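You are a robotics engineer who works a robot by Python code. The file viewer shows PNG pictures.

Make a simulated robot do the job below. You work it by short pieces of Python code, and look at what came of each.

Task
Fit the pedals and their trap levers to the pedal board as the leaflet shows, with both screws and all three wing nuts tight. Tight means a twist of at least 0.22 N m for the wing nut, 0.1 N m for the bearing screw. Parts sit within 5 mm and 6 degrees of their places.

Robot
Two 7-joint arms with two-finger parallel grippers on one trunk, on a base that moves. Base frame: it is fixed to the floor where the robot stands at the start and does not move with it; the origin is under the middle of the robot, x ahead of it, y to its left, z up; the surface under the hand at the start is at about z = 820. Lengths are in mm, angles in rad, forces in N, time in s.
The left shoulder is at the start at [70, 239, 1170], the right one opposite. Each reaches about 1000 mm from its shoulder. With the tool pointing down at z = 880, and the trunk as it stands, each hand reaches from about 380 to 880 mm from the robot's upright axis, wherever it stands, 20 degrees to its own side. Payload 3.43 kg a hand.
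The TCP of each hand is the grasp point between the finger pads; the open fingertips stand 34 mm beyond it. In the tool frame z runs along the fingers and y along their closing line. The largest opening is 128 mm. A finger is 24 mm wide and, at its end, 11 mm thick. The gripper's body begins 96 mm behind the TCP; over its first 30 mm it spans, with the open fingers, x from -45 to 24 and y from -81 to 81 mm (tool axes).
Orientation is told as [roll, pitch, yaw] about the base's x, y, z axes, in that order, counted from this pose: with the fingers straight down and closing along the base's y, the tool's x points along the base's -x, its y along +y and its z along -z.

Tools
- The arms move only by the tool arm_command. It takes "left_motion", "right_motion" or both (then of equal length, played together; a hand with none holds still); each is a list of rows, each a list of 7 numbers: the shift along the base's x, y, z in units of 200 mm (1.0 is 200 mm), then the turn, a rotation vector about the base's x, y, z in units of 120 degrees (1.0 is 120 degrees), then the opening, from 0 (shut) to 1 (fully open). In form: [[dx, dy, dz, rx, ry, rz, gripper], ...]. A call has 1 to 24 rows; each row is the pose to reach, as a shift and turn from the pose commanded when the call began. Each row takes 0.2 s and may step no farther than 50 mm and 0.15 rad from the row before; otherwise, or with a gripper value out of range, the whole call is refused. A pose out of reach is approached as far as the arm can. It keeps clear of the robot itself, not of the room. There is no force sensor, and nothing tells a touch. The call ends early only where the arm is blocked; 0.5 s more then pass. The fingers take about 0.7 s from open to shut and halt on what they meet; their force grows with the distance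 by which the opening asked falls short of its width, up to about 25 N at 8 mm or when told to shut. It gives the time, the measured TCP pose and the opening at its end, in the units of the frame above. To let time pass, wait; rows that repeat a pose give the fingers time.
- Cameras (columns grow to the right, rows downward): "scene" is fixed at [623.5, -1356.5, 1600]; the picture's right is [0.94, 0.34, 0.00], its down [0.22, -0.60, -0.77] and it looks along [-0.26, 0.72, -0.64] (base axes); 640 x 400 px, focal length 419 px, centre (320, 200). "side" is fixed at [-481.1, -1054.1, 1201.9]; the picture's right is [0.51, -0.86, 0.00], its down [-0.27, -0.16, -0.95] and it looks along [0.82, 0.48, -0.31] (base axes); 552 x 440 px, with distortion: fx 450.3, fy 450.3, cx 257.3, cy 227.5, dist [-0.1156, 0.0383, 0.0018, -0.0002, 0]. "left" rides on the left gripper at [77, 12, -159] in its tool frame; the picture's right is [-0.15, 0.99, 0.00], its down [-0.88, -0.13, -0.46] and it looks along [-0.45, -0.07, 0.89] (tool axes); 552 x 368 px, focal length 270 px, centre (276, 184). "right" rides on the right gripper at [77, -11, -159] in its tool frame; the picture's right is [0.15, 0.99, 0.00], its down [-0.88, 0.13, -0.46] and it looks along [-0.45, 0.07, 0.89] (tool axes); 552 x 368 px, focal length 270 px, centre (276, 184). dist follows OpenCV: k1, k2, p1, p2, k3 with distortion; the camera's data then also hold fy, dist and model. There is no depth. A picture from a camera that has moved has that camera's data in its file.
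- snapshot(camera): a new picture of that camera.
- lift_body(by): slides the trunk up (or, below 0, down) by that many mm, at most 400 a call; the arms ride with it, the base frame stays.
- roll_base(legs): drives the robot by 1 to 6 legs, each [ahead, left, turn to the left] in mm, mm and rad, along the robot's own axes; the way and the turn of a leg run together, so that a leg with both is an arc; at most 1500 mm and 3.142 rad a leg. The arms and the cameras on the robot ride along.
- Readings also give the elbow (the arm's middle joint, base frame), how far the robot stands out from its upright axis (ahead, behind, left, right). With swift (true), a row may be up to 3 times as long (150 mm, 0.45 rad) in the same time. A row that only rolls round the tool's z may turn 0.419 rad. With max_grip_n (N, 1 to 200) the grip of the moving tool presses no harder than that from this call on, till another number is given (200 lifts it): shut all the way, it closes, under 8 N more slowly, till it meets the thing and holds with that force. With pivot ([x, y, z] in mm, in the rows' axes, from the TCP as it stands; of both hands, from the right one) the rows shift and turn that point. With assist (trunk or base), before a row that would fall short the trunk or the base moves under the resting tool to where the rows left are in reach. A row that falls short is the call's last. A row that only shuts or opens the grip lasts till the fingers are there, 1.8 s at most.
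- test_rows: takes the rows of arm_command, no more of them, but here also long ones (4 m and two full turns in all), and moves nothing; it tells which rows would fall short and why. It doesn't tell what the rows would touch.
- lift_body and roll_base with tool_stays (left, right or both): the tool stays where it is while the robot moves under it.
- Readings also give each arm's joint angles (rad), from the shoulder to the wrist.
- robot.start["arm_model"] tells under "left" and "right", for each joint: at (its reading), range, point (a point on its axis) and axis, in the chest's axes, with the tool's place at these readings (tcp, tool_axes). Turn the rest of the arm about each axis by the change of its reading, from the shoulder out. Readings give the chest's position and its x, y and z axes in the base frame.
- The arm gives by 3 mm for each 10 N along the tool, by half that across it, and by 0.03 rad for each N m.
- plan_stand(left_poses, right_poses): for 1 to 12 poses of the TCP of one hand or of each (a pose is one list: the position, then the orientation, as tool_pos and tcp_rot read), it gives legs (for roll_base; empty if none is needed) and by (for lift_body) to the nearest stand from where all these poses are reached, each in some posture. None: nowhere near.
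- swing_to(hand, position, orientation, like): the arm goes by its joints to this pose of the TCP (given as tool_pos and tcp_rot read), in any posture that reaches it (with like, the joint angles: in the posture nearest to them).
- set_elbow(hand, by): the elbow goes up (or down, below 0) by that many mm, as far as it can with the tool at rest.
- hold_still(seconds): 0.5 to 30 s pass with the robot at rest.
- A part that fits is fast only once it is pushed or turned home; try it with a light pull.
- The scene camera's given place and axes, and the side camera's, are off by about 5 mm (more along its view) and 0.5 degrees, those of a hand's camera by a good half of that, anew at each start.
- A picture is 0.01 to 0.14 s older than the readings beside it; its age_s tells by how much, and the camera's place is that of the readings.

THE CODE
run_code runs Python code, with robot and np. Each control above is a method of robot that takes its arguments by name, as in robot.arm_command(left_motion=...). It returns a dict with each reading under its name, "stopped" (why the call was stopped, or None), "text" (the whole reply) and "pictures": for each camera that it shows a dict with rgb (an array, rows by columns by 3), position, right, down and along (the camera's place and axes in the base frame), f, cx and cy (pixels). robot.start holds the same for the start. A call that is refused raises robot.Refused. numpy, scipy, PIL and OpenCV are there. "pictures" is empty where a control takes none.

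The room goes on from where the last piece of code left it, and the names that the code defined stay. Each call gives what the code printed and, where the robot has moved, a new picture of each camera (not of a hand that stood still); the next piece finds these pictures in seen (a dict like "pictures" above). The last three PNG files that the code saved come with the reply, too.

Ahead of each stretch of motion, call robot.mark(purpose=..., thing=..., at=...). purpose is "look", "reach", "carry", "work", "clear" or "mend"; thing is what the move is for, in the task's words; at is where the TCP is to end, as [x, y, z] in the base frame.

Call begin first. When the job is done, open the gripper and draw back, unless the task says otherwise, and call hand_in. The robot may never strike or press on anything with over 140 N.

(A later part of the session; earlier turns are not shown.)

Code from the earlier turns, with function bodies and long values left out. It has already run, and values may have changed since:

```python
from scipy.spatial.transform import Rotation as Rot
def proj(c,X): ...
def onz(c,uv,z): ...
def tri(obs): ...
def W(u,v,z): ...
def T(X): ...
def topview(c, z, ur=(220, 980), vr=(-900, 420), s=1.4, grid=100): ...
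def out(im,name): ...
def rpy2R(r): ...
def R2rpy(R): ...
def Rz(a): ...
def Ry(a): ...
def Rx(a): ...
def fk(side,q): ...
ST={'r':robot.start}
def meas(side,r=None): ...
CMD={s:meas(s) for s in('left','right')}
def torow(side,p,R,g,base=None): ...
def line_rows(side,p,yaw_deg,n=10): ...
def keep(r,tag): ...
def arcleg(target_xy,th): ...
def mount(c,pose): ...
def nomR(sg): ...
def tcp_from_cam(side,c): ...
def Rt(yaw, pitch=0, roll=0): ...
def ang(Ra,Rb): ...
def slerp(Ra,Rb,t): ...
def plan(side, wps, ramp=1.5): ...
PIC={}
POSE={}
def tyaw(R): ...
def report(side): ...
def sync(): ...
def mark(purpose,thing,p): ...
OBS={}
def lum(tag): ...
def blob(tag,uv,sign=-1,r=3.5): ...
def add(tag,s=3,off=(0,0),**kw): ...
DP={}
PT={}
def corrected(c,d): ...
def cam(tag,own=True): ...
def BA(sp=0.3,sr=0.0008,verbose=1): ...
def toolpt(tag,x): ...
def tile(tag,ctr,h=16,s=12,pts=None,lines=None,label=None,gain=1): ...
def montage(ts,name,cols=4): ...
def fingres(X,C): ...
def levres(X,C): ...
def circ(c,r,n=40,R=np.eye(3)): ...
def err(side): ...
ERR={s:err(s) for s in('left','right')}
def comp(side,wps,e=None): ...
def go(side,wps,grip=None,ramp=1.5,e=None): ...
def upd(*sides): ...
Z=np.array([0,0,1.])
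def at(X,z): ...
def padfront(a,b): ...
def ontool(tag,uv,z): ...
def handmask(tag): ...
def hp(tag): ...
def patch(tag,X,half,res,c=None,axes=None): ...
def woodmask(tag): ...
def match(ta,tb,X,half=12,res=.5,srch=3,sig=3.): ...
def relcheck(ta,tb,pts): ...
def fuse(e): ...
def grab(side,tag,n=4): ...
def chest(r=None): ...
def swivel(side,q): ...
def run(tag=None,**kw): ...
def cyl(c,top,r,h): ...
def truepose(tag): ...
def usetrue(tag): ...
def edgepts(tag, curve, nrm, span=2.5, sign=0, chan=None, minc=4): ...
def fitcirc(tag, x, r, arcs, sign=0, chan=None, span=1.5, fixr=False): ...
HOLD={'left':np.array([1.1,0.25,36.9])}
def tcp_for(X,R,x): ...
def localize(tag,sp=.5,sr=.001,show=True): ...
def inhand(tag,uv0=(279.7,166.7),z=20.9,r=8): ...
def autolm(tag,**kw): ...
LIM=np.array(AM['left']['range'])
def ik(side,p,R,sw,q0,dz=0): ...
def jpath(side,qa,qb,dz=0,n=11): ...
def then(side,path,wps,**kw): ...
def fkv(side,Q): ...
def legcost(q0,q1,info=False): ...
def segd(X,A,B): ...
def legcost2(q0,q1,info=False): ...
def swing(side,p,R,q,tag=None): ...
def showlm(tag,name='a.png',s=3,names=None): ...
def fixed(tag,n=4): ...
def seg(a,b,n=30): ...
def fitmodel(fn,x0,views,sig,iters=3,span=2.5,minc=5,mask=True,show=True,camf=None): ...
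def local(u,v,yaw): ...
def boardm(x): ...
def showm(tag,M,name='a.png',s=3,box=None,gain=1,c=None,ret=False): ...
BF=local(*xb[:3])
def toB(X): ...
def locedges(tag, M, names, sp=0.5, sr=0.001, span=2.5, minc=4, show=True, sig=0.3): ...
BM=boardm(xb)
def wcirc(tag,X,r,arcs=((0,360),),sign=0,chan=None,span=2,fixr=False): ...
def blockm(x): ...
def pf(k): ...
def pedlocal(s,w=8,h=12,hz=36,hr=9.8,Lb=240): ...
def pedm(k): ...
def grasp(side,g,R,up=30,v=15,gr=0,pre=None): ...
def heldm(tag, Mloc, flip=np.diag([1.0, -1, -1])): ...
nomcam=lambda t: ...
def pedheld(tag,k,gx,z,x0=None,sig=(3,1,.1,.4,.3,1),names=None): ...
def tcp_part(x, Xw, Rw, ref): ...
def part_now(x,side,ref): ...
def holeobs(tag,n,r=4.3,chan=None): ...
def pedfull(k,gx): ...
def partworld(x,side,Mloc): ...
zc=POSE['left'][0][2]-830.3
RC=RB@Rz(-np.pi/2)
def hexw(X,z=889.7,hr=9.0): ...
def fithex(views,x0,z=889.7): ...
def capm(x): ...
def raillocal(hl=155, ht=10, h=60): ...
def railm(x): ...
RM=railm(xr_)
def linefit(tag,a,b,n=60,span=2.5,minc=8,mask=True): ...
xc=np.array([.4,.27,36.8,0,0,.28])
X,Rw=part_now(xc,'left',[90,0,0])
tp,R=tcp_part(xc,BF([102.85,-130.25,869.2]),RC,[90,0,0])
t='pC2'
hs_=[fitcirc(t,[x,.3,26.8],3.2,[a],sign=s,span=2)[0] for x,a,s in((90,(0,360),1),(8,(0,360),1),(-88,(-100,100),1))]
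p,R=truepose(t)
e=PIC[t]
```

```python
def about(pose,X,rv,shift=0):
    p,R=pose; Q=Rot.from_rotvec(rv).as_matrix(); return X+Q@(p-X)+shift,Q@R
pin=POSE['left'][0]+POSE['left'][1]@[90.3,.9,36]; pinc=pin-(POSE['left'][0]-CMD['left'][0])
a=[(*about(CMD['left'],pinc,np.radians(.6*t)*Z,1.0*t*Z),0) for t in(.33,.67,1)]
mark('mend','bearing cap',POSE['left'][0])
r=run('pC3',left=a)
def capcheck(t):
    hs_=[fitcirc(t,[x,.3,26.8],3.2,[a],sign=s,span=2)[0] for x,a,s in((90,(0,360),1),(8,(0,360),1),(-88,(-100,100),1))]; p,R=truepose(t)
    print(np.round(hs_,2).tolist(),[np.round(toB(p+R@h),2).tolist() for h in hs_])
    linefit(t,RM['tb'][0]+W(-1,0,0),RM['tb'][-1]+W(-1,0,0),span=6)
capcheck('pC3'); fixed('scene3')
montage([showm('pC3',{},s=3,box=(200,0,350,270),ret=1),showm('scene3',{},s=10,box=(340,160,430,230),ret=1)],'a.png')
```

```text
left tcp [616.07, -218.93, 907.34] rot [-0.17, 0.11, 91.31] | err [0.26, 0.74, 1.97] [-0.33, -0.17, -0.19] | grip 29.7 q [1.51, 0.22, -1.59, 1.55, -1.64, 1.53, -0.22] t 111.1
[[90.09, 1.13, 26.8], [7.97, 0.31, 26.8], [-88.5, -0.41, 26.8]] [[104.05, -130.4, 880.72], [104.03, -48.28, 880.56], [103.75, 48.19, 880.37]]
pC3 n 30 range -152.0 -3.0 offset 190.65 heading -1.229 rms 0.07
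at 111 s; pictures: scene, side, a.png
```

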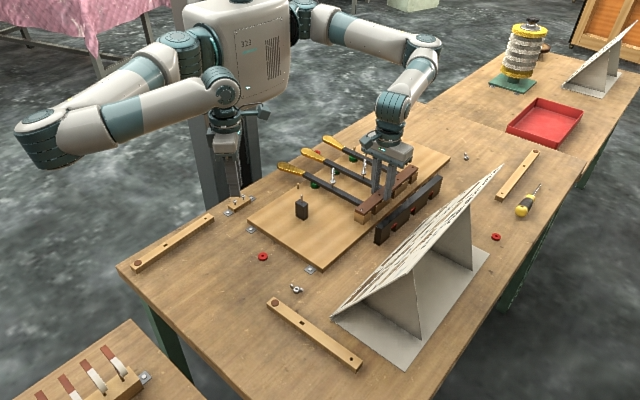

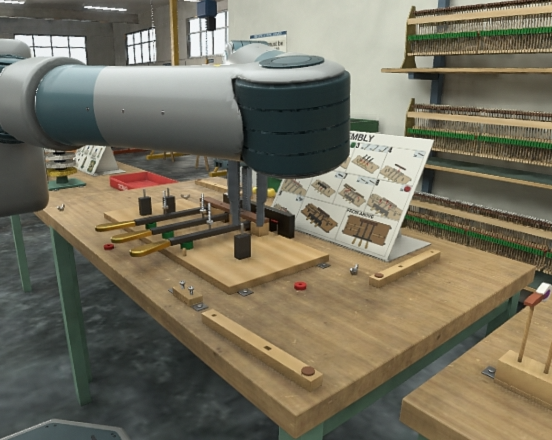

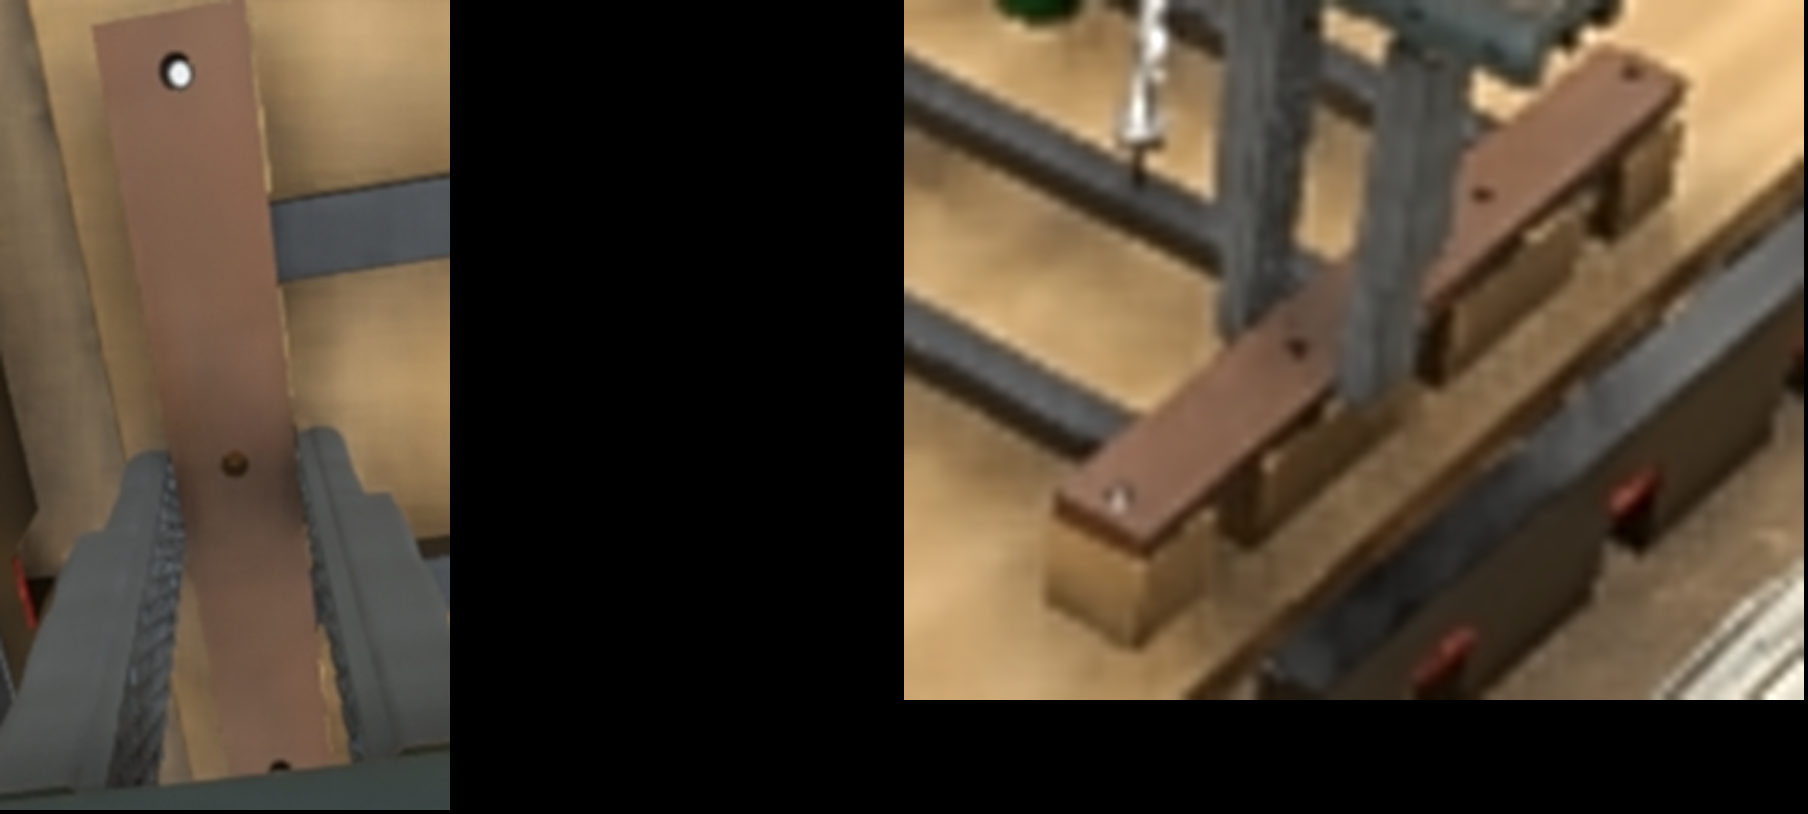

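```python
mark('clear','bearing cap',POSE['left'][0]+100*Z)
r=run('pC4',left=go('left',[],grip=48))
def body(by):
    r=robot.lift_body(by=by); ST['r']=r
    for s in('left','right'):
        e=ERR[s]; grab(s,'body_'+s[0]); CMD[s]=(CMD[s][0]+by*Z,CMD[s][1]); report(s)
    return r
r=body(100); print(r['text'])
capM={'l':BF(seg([87.8,-140,879.9],[87.8,140,879.9],60)),'r':BF(seg([117.8,-140,879.9],[117.8,140,879.9],60))}
fixed('scene3')
showm('body_l',capM,'a.png'); showm('scene3',capM,'b.png',s=10,box=(340,160,430,230))
```

```text
left tcp [614.66, -218.96, 906.22] rot [0.15, -0.22, 91.24] | err [-1.15, 0.71, 0.84] [-0.0, 0.16, -0.26] | grip 47.6 q [1.51, 0.22, -1.59, 1.54, -1.63, 1.54, -0.22] t 111.7
left tcp [614.84, -218.24, 1005.33] rot [0.2, -0.3, 91.35] | err [-0.96, 1.44, -0.04] [0.08, 0.22, -0.15] | grip 47.6 q [1.5, 0.22, -1.59, 1.54, -1.64, 1.54, -0.22] t 113.7
right tcp [399.37, -545.56, 1097.84] rot [-0.36, 0.41, -135.18] | err [1.04, -0.05, -1.77] [0.3, 0.12, -0.12] | grip 30.8 q [1.42, 1.25, -1.22, 2.42, -1.44, 1.74, 0.38] t 113.7
time: 113.7
left_tool_pos: [487.7, -432.6, 1006.4]
left_tcp_rot: [0.003, -0.004, 1.209]
left_grip_width: 47.6
left_joint angles: [1.504, 0.22, -1.592, 1.541, -1.635, 1.538, -0.223]
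left_elbow: [500.5, -92.5, 1258.6]
right_tool_pos: [164.9, -654.7, 1097.7]
right_tcp_rot: [-0.006, 0.007, -2.743]
right_grip_width: 30.8
right_joint angles: [1.419, 1.255, -1.216, 2.417, -1.445, 1.737, 0.379]
right_elbow: [-98.5, -865.3, 1276.0]
trunk travel left (down, up): [-767.0, 173.0]
robot x, y, heading: [-75.0, -183.4, -0.388]
stands out: [679.0, 299.0, 364.0, 713.0]
chest position: [-69.5, -189.4, 1287.3]
chest axes: [[0.9262, -0.3771, -0.004], [0.3771, 0.9262, 0.0017], [0.0031, -0.0031, 1.0]]
at 114 s; pictures: scene, right, left, side, a.png, b.png
```

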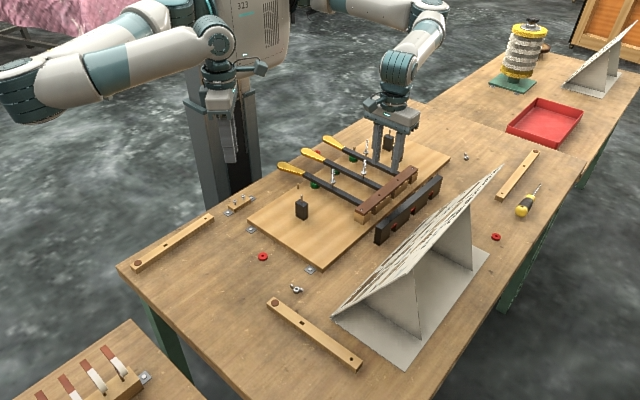

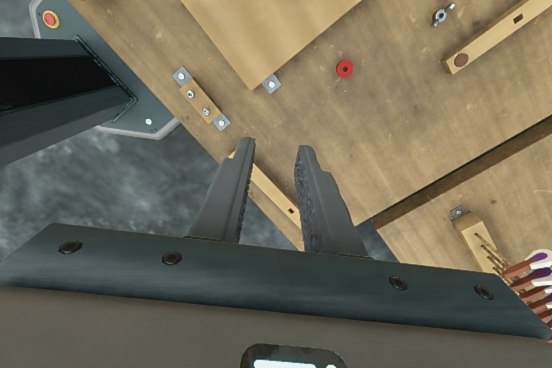

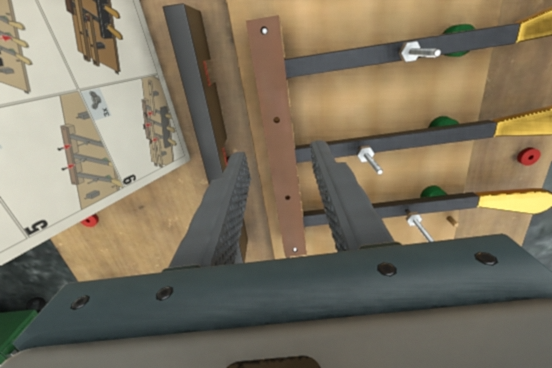

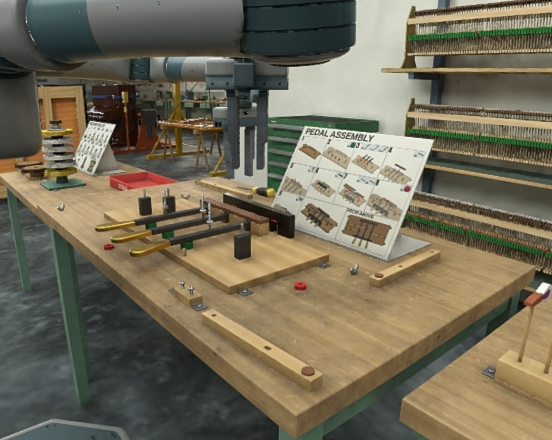

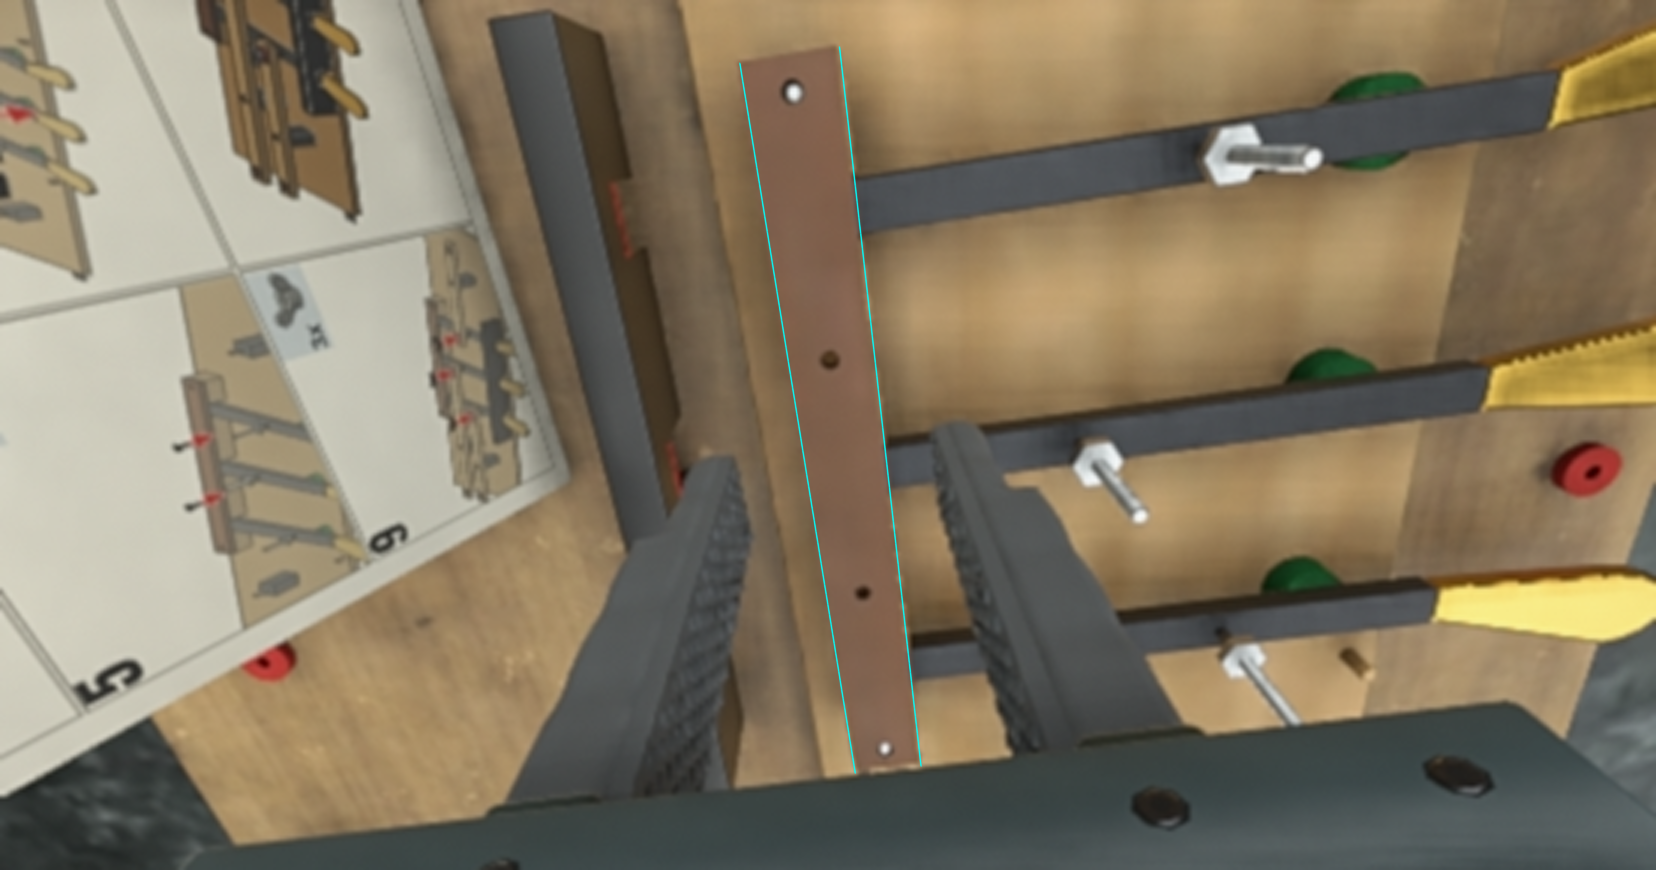

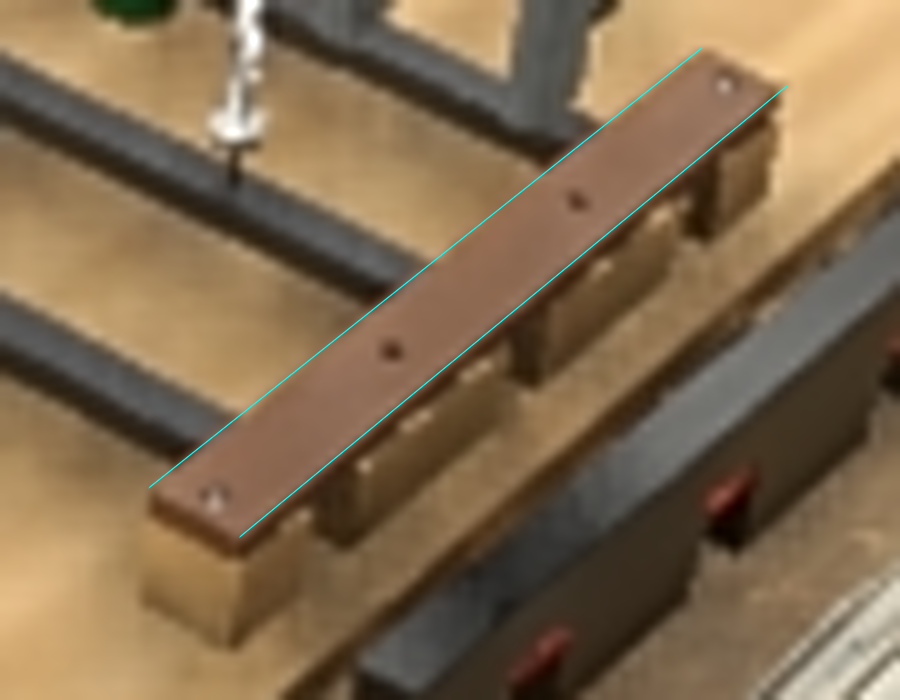

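```python
PIC['capL']=PIC.pop('body_l'); PIC['capR']=PIC.pop('body_r')
autolm('capL',R1=-5); add('capL',R3=(263,662,-3.5),chR=(829,360,-5),chL=(863,593,-4),stR=(1311,158),stM=(1141,516)); add('pC1',stR=(1587,178),stM=(1276,683)); add('pC2',stM=(1312,709)); add('pR1_l',stM=(204,216)); add('pM1_r',stL=(327,383)); add('pM2_r',s=1,stL=(69.5,149))
locedges('capL',BM,['back','front'],minc=3)
print([toB(onz(cam('capL'),OBS['capL',n][0],879.9)) for n in('chR','chL')])
for n in('stR','stM','stL'):
    X,e=tri([(cam(t),OBS[t,m][0]) for t,m in OBS if m==n]); print(n,toB(X),e)
print('R3',T(onz(cam('capL'),OBS['capL','R3'][0],828)))
def screwm(X,ztop=848.4,hh=4,hr=5.5,zb=835):
    return [circ(at(X,ztop),hr),circ(at(X,ztop-hh),hr),circ(at(X,zb),2.5)]
ts=[]
for tag in('side','hpR','sw0','pR1_r','hp1_r','pR1_l'):
    c=cam(tag); X=PT['sc2']; ts.append(tile(tag,proj(c,X-5*Z)[0],h=14,s=20,lines=[proj(c,l) for l in screwm(X)+screwm(PT['sc1'])]))
montage(ts,'a.png',3)
```

```text
capL dp [0.19, 0.18, -0.19] [0.02, -0.04, -0.02] back(58)-0.00 front(39)0.07 {'R1': [0.2, 0.1]}
[array([103. , -47.7, 879.9]), array([102.7,  47. , 879.9])]
stR [-26.2 -95.  934.5] [[-0.0, 0.1], [0.1, -0.2]]
stM [ 12.9   0.1 933.5] [[-0.6, -0.3], [-0.1, -0.2], [0.5, 1.0], [0.8, 0.7]]
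stL [-45.7  94.2 935.9] [[0.1, 0.1], [-0.2, -0.2]]
R3 [914.8 -99.7 828. ]
at 114 s; pictures: a.png
```

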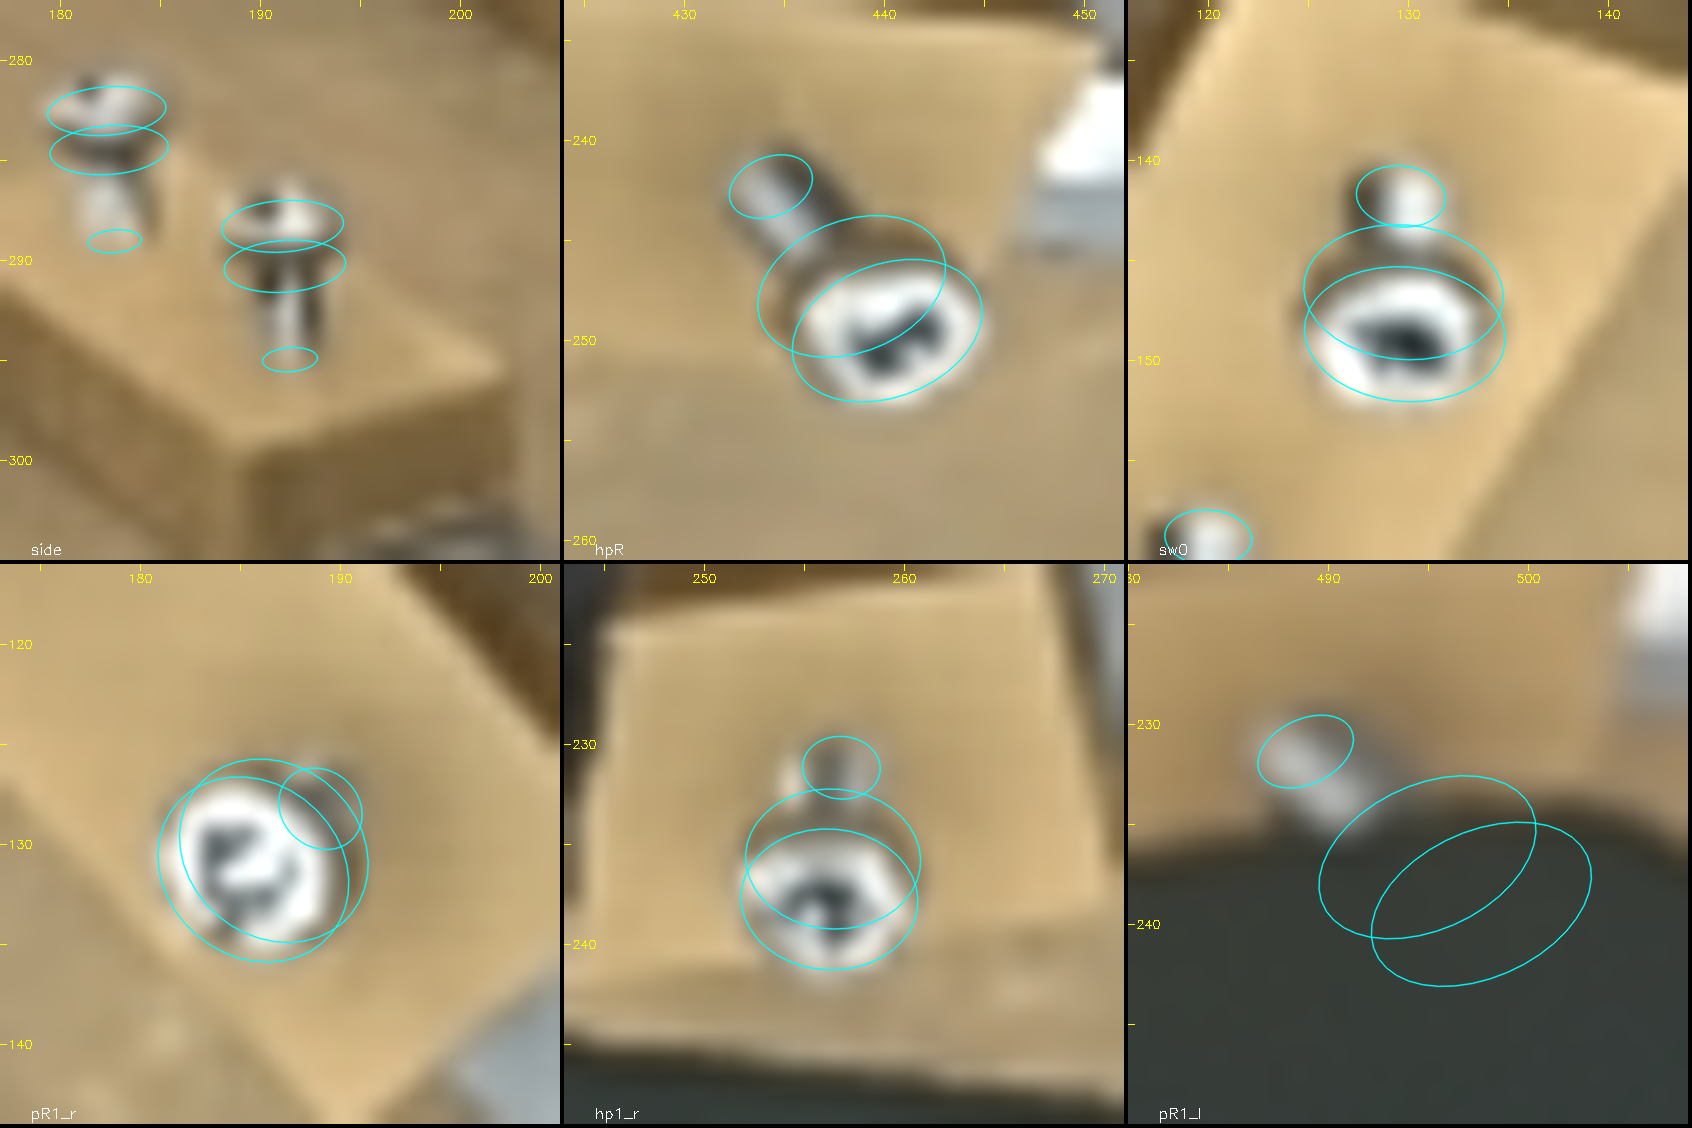

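```python
POSE['left']=truepose('capL'); upd('left')
autolm('capR',hb1=4,hb2=4,bFR=4,R2=-3.5); localize('capR')
hr=at(PT['sc1'],925)
b=go('right',[dict(p=at(hr,985),R=Rt(300),b=50,g=30),dict(p=hr,R=Rt(315),v=25)])
a=go('left',[dict(p=W(660,150,1030),R=Rt(180),g=60)])
mark('reach','bearing screw',at(hr,876))
r=run('hS',left=a,right=b)
showlm('hS_r')
```

```text
capR dp [0.51, -0.02, 0.11] [0.0, -0.05, -0.01] {'hb1': [0.1, -0.0], 'hb2': [0.2, 0.0], 'bFR': [0.1, 0.0], 'R2': [0.0, -0.0]}
Traceback (most recent call last):
  File "code79", line 8, in <module>
    r=run('hS',left=a,right=b)
  File "code23", line 10, in run
    if 'short' in t: raise RuntimeError('not run: '+t)
                     ^^^^^^^^^^^^^^^^^^^^^^^^^^^^^^^^^
RuntimeError: not run: right hand would fall short: row 4, 5, 6, 7, 8, 9, 10, 11, 12, 13, 14 (row 4: joint 4 at its end (1 is at the shoulder); short by 5.0 mm and 0.035 rad; the last pose is in reach with the trunk moved by 100.0 mm; with assist the robot looks for a place from which the rows are in reach)
at 114 s; pictures: scene, side
```

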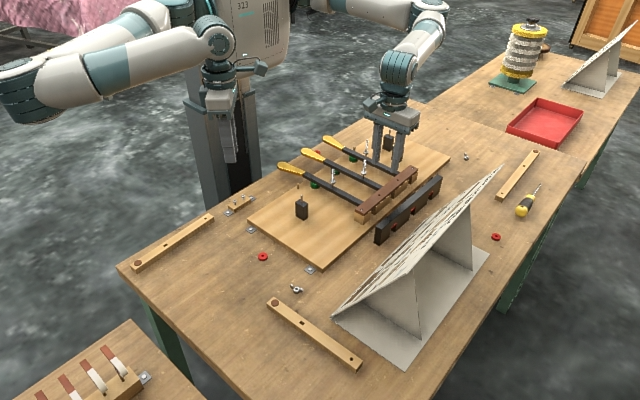

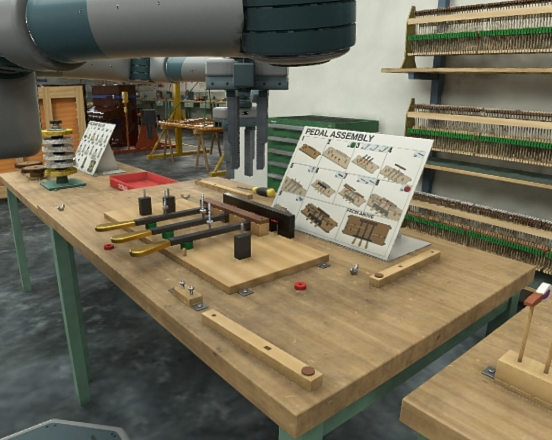

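```python
hr=at(PT['sc1'],915)
mark('reach','bearing screw',at(hr,876))
r=body(100)
for s in('left','right'): upd(s)
b=go('right',[dict(p=W(385,-510,965),R=Rt(295),b=70,g=30),dict(p=hr,R=Rt(315),v=35)])
a=go('left',[dict(p=W(660,150,1060),R=Rt(180),g=60)])
r=run('hS',left=a,right=b)
showlm('hS_r')
```

```text
left tcp [615.01, -218.15, 1105.28] rot [0.17, -0.3, 91.3] | err [-0.8, 1.52, -0.1] [0.07, 0.18, -0.2] | grip 47.6 q [1.51, 0.22, -1.59, 1.54, -1.63, 1.54, -0.22] t 115.4
right tcp [399.09, -546.4, 1196.89] rot [-0.33, 0.47, -135.14] | err [0.77, -0.89, -2.72] [0.32, 0.05, -0.08] | grip 30.8 q [1.42, 1.26, -1.22, 2.42, -1.44, 1.74, 0.38] t 115.4
left tcp [659.53, 150.56, 1060.68] rot [-0.04, 0.37, -179.97] | err [-1.27, 2.08, 0.58] [0.11, -0.18, -0.17] | grip 60.1 q [1.41, 0.85, -1.56, 1.54, -1.68, 1.45, 0.7] t 119.3
right tcp [308.46, -459.88, 916.13] rot [-0.31, -0.32, -44.95] | err [1.72, 1.05, -1.59] [-0.13, 0.04, -0.03] | grip 30.8 q [0.89, 1.02, -1.7, 2.45, -2.36, 1.43, -0.84] t 119.3
at 119 s; pictures: scene, right, left, side, a.png
```

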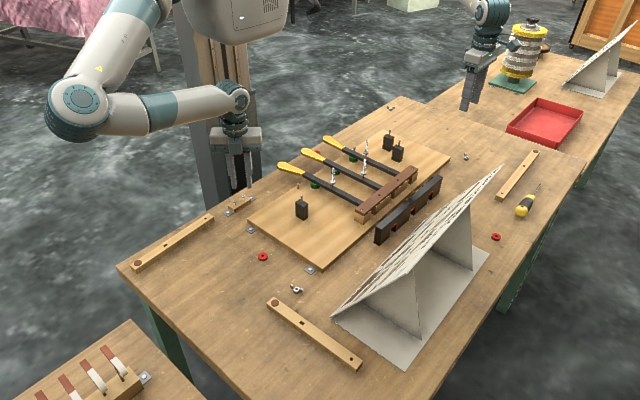

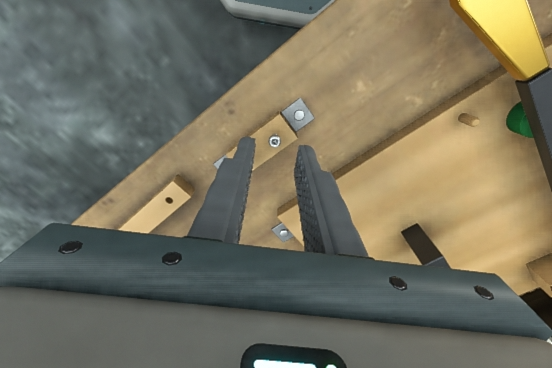

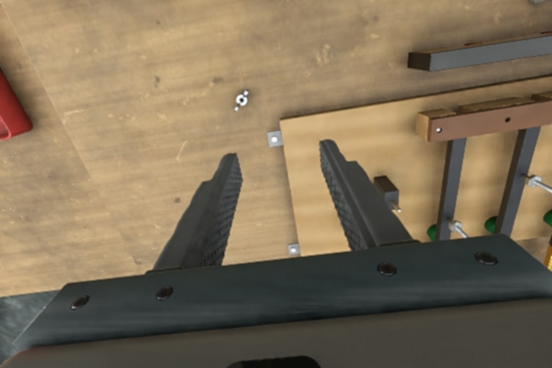

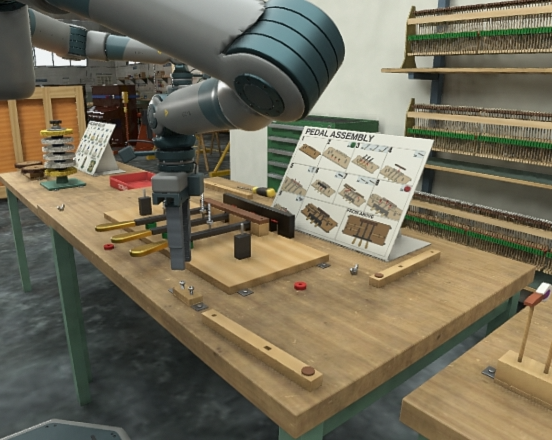

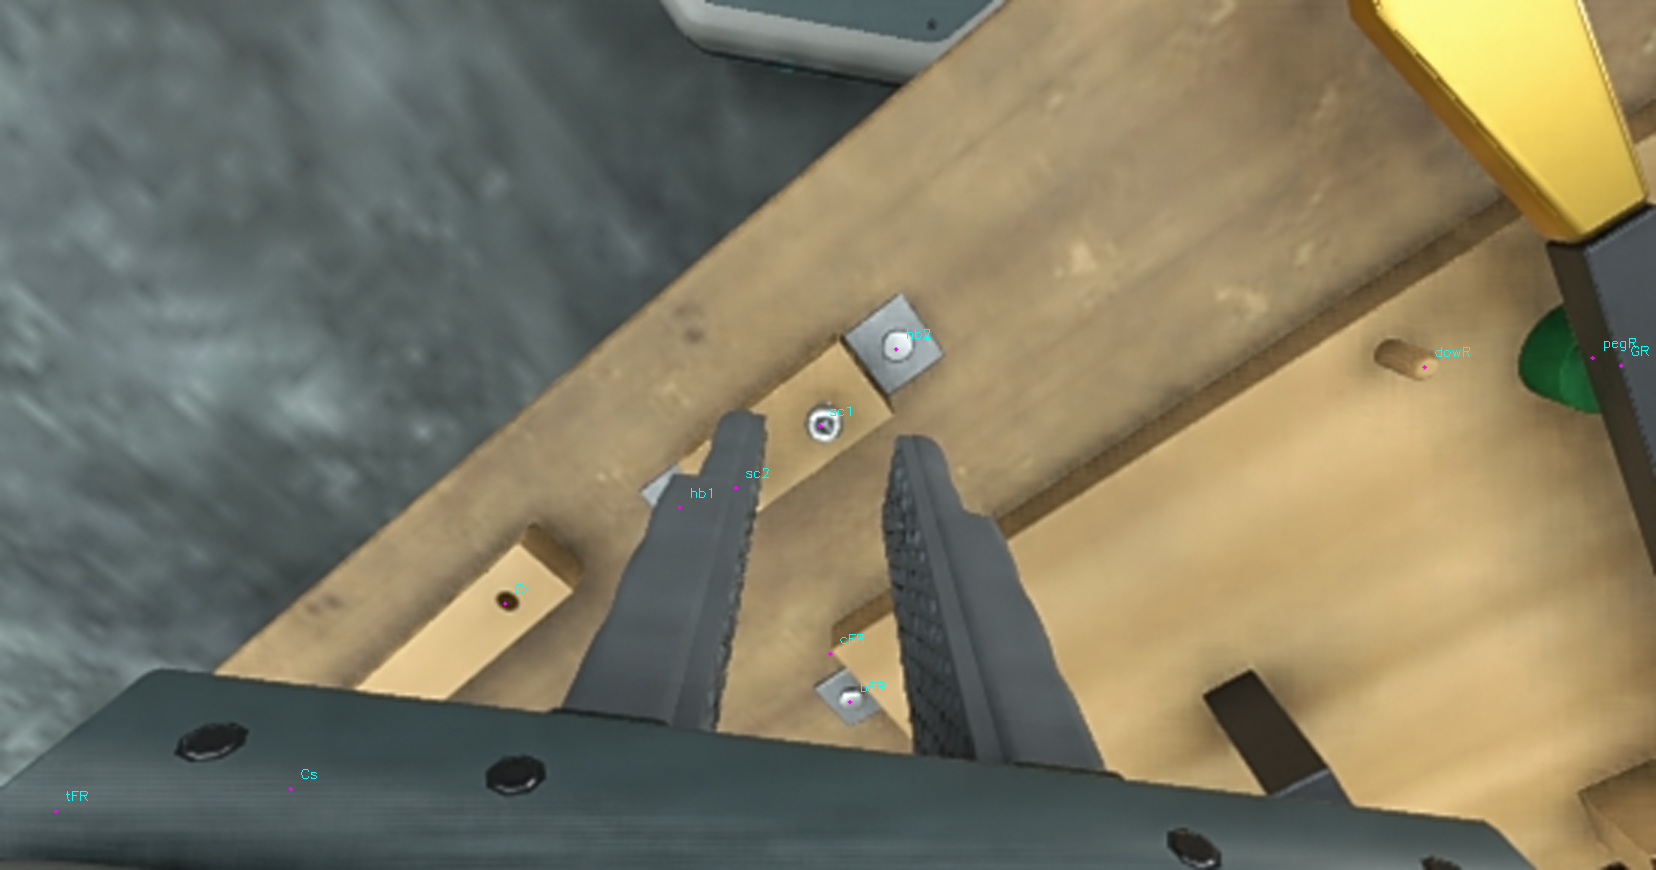

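```python
autolm('hS_r',hb2=7,Cr=-5.5); localize('hS_r')
X,rr=wcirc('hS_r',at(PT['sc1'],848),5.3,sign=-1); print(T(X),rr,T(PT['sc1']))
g=at(X,875.8); Rg=Rt(315)
mark('reach','bearing screw',g)
r=run('aS1',right=go('right',[dict(p=g+15*Z,R=Rg,v=20,g=22,b=5),dict(p=g,v=10)]))
autolm('aS1',hb2=8,Cr=-6.5); localize('aS1')
zh=POSE['right'][0][2]-848; print(fitcirc('aS1',[0,0,zh],5.3,[(0,360)],sign=-1,span=3))
montage([tile('aS1',(276,155),25,16)],'a.png')
```

```text
hS_r dp [-0.83, 0.79, 0.46] [0.04, 0.04, -0.01] {'hb2': [-0.5, 1.0], 'Cr': [0.0, -0.1]}
[ 308.4 -462.1  848. ] 4.610303009836653 [ 307.5 -461.8  848. ]
right tcp [307.35, -462.55, 875.97] rot [-0.1, 0.38, -45.02] | err [0.93, -0.76, -1.41] [0.02, 0.36, -0.07] | grip 21.6 q [0.83, 1.01, -1.72, 2.36, -2.42, 1.35, -0.87] t 120.9
lost hb2
aS1 dp [0.18, 0.88, -0.02] [0.04, -0.01, 0.02] {'Cr': [0.0, 0.2]}
(array([ 0.5,  0.9, 28.4]), np.float64(4.594648045812494), 0.11)
at 121 s; pictures: scene, right, side, a.png
```

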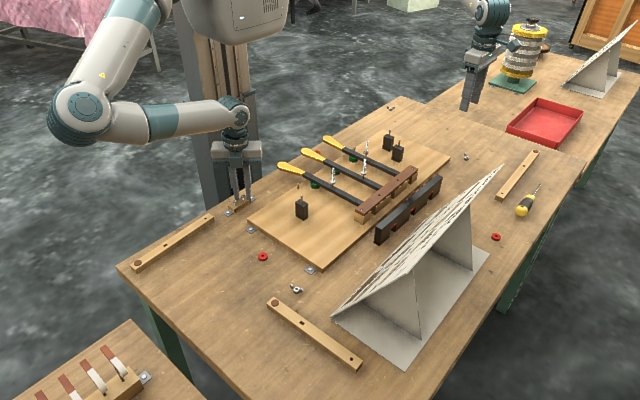

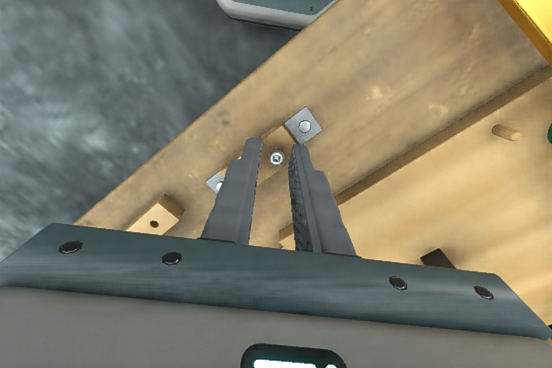

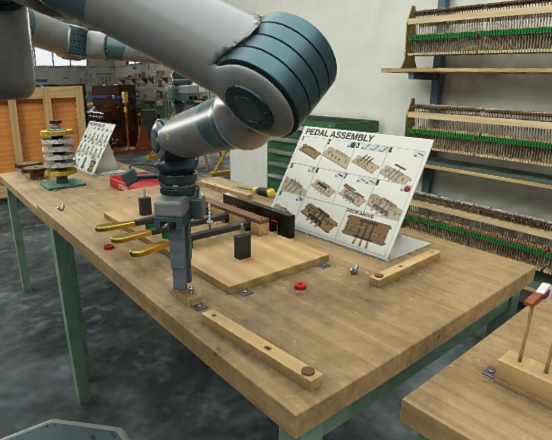

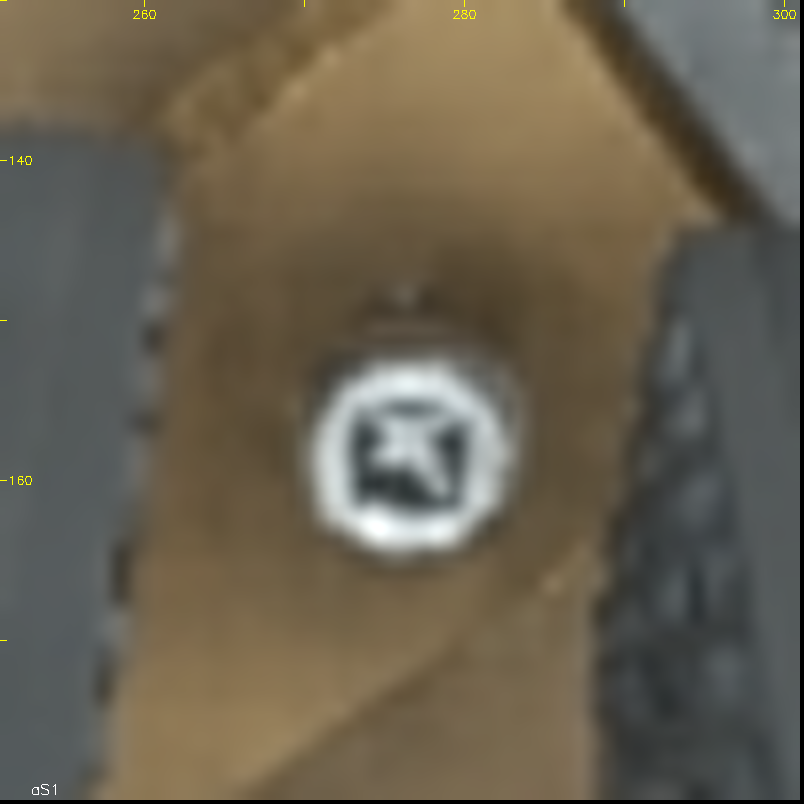

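```python
p,R=POSE['right']; g=p+R@[.8,.9,0]; g[2]=876
a=go('right',[dict(p=g)]); a+=[(a[-1][0],a[-1][1],0)]
r=run('gS1',right=a,max_grip_n=12)
print(fitcirc('gS1',[0,0,zh],4.6,[(0,360)],sign=-1,span=3))
montage([tile('gS1',(276,155),25,16)],'a.png')
```

```text
right tcp [308.0, -461.25, 876.88] rot [0.16, 0.21, -45.02] | err [1.51, -0.65, -0.07] [0.09, 0.06, -0.07] | grip 10.4 q [0.82, 1.0, -1.72, 2.36, -2.43, 1.35, -0.87] t 122.2
(array([-0.6,  0.2, 28.4]), np.float64(4.605247839470812), 0.39)
at 122 s; pictures: scene, right, side, a.png
```

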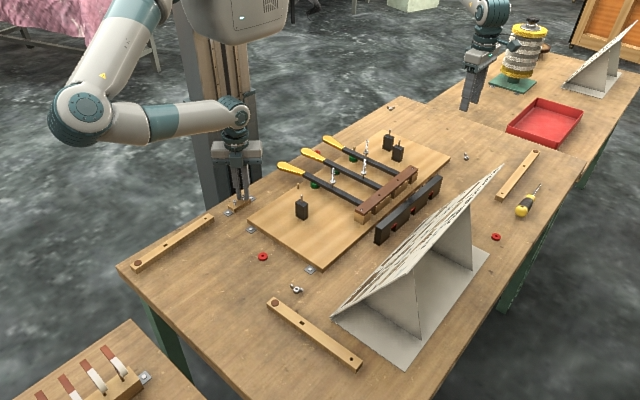

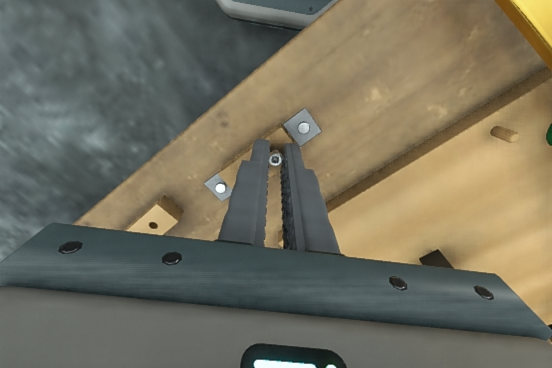

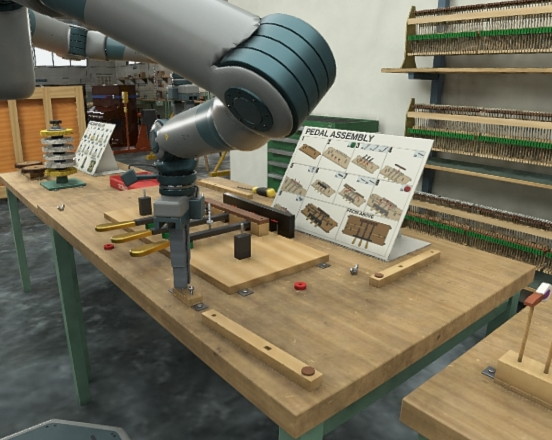

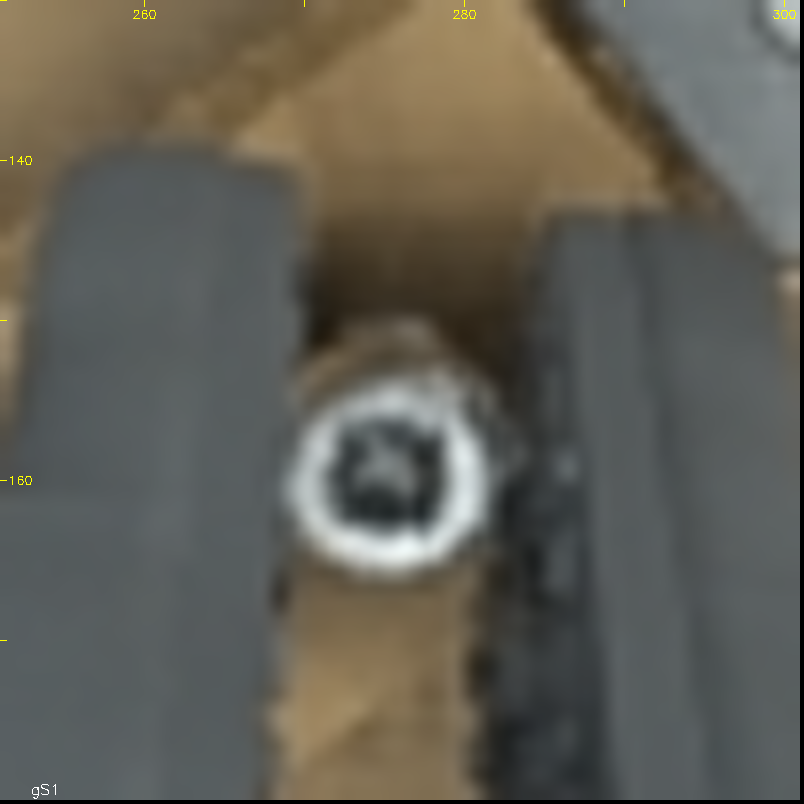

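```python
def q7at(side,p,yaw):
    q=np.array(ST['r'][side+'_joint angles']); LIM0=LIM[6].copy(); LIM[6]=(-9,9)
    try: qq,e=ik(side,p,Rt(yaw),swivel(side,q)[0],q)
    finally: LIM[6]=LIM0
    return qq,e
CH={'L':BF([102.75,47.1,879.9]),'R':BF([102.9,-47.75,879.9])}
hv=at(CH['L'],945)
qq,e=q7at('right',hv,380); print(np.round(qq,2).tolist(),e)
yaw0=380+np.degrees(qq[6]+2.65); print(yaw0)
upd('right'); p,R0_=POSE['right']
a=go('right',[dict(p=p+30*Z,R=R0_,v=10,b=6),dict(p=W(420,-450,985),R=Rt(315+(yaw0-315)*.3),b=50,v=40),dict(p=at(hv,1005),R=Rt(yaw0),b=35),dict(p=hv,v=25)])
mark('carry','bearing screw',at(hv,925))
r=run('hs1',right=a); grab('left','hs1L'); fixed('side3')
montage([tile('hs1',(276,150),30,12),tile('hs1L',proj(cam('hs1L'),CH['L']+15*Z)[0],30,12),tile('side3',proj(cam('side3'),CH['L']+15*Z)[0],20,18)],'a.png',3)
```

```text
[1.38, 0.04, -1.86, 1.28, -1.68, 1.23, -2.21] 4.277467269275803e-12
405.18878149522976
right tcp [613.68, -130.26, 943.53] rot [-0.11, 0.23, 45.38] | err [1.65, 0.69, -1.54] [-0.15, 0.14, 0.12] | grip 10.4 q [1.29, 0.06, -1.7, 1.3, -1.82, 1.36, -2.66] t 127.1
at 127 s; pictures: scene, right, side
```

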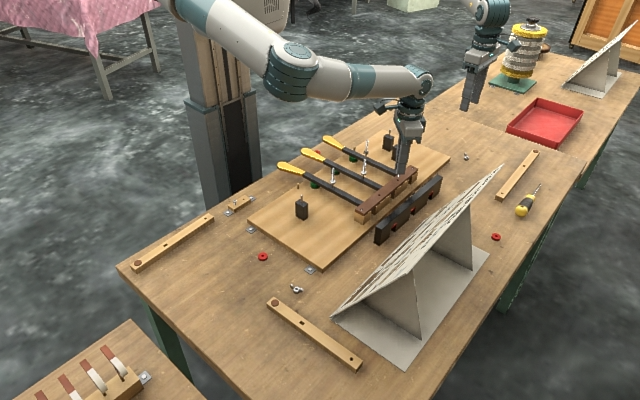

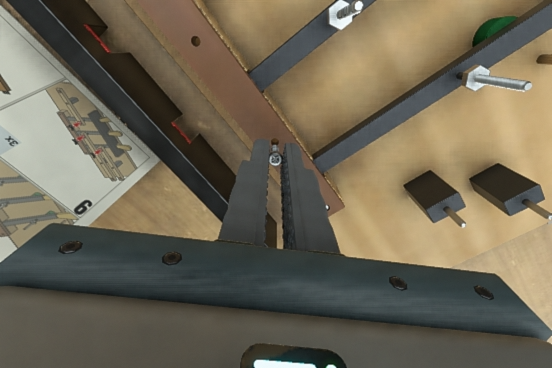

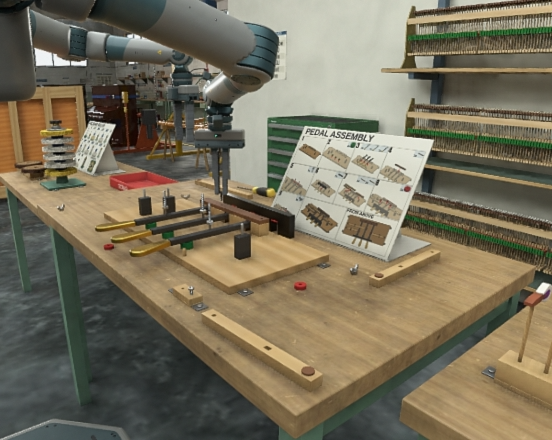

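```python
PT['chL']=CH['L']; PT['chR']=CH['R']
autolm('hs1',chR=-6.5); add('hs1',s=1,pinLB=(463,224.5)); autolm('hs1L',N2=-3.5,bBL=4.5,chL=-4); locedges('hs1',BM,['back'],minc=3); localize('hs1L')
POSE['left']=truepose('hs1L')
p,R=POSE['right']; ax=p+np.array([[-.6,.1,z] for z in(28.4,32,40,48,56)])@R.T
ts=[]
for t,h in(('hs1',22),('hs1L',22),('side3',16)):
    ts.append(tile(t,proj(cam(t),ax[2])[0],h,616//(2*h),pts=proj(cam(t),np.vstack([ax,CH['L']])),gain=1.2))
montage(ts,'m.png',3)
```

```text
hs1 dp [-0.03, 0.29, 0.26] [0.02, 0.01, 0.03] back(27)0.16 {'chR': [0.2, -0.0], 'pinLB': [-0.0, -0.4]}
hs1L dp [0.21, 0.15, -0.2] [0.01, -0.04, 0.02] {'N2': [-0.0, 0.1], 'bBL': [0.0, 0.0], 'chL': [0.1, -0.1]}
at 127 s; pictures: m.png
```

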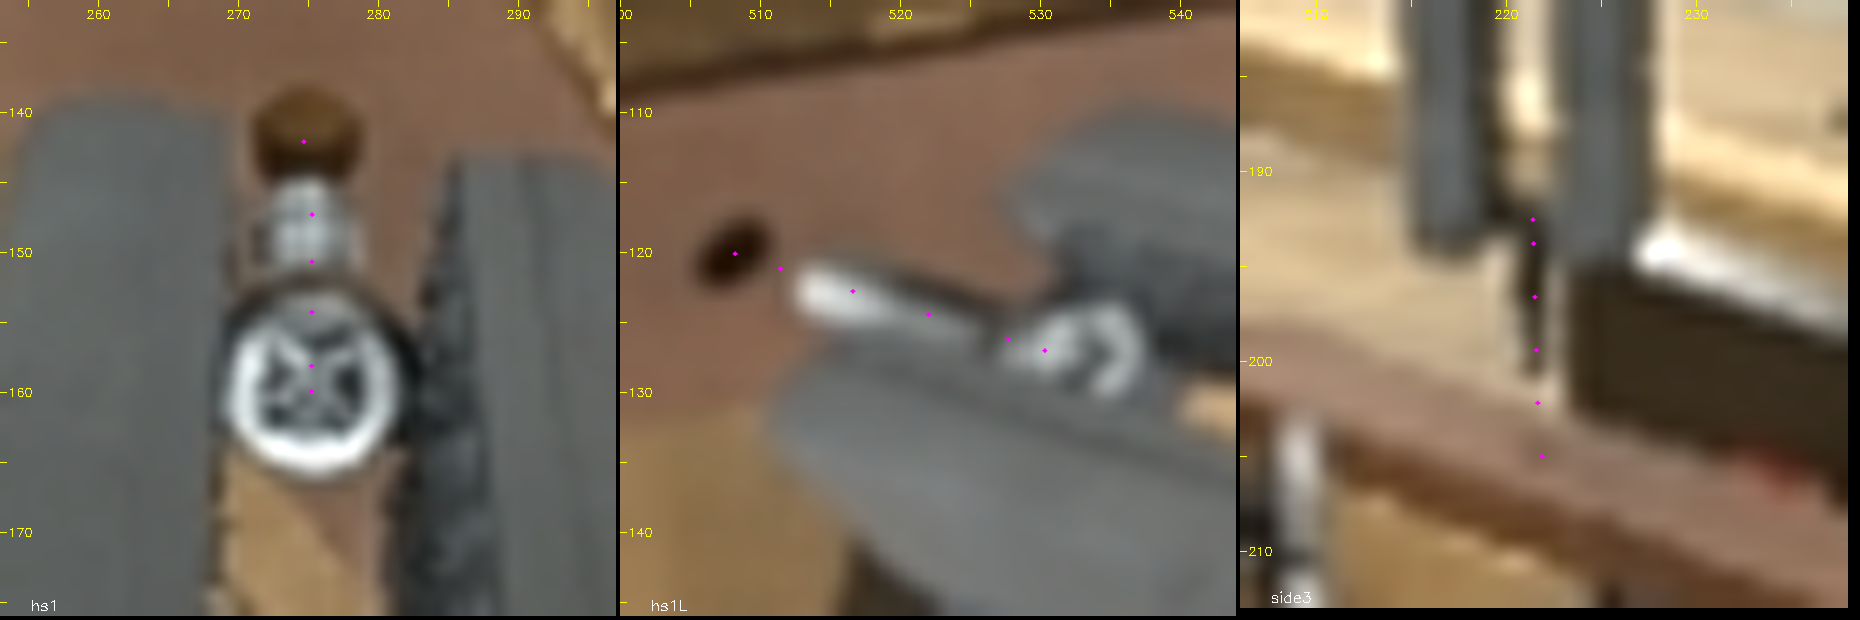

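```python
HOLD['right']=np.array([.3,-.15,51.5])
capE={'cl':BF(seg([87.8,-135,879.9],[87.8,135,879.9],90)),'cr':BF(seg([117.8,-135,879.9],[117.8,135,879.9],90))}
X,rr=wcirc('hs1',CH['L'],3.2,arcs=[(150,330)],sign=1); print(toB(X),rr)
R=Rt(yaw0); tp=tcp_for(CH['L']+2*Z,R,HOLD['right'])
mark('carry','bearing screw',tp-12*Z)
r=run('hs2',right=go('right',[dict(p=tp,R=R,v=6)]))
autolm('hs2',chR=-7); locedges('hs2',BM,['back'],minc=3); p,R=POSE['right']; print(toB(p+R@HOLD['right']))
grab('left','hs1L_2'); DP['hs1L_2']=DP['hs1L']; print(PIC['hs1L_2']['pic']['position']-PIC['hs1L']['pic']['position']); autolm('hs1L_2',N2=-3.5,bBL=4.5); localize('hs1L_2')
ax=p+np.array([[.3,-.15,z] for z in(26.5,31.5,41.5,51.5)])@R.T
montage([tile(t,proj(cam(t),ax[2])[0],22,14,pts=proj(cam(t),np.vstack([ax,CH['L']])),gain=1.2) for t in('hs2','hs1L_2')],'m.png',3)
```

```text
[102.6  47.2 879.9] 3.386168914577156
right tcp [612.35, -132.2, 934.78] rot [-0.2, -0.17, 44.86] | err [0.68, 0.09, -0.23] [-0.17, -0.15, -0.19] | grip 10.4 q [1.27, 0.07, -1.7, 1.3, -1.83, 1.35, -2.65] t 128.1
hs2 dp [-0.08, 0.51, 0.11] [0.03, 0.01, 0.02] back(27)0.06 {'chR': [0.1, -0.0]}
[102.1  46.6 883.4]
[-0.  -0.1  0. ]
hs1L_2 dp [0.25, 0.2, 0.07] [0.02, -0.02, -0.0] {'N2': [0.1, 0.0], 'bBL': [0.1, 0.1]}
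at 128 s; pictures: scene, right, side, m.png
```

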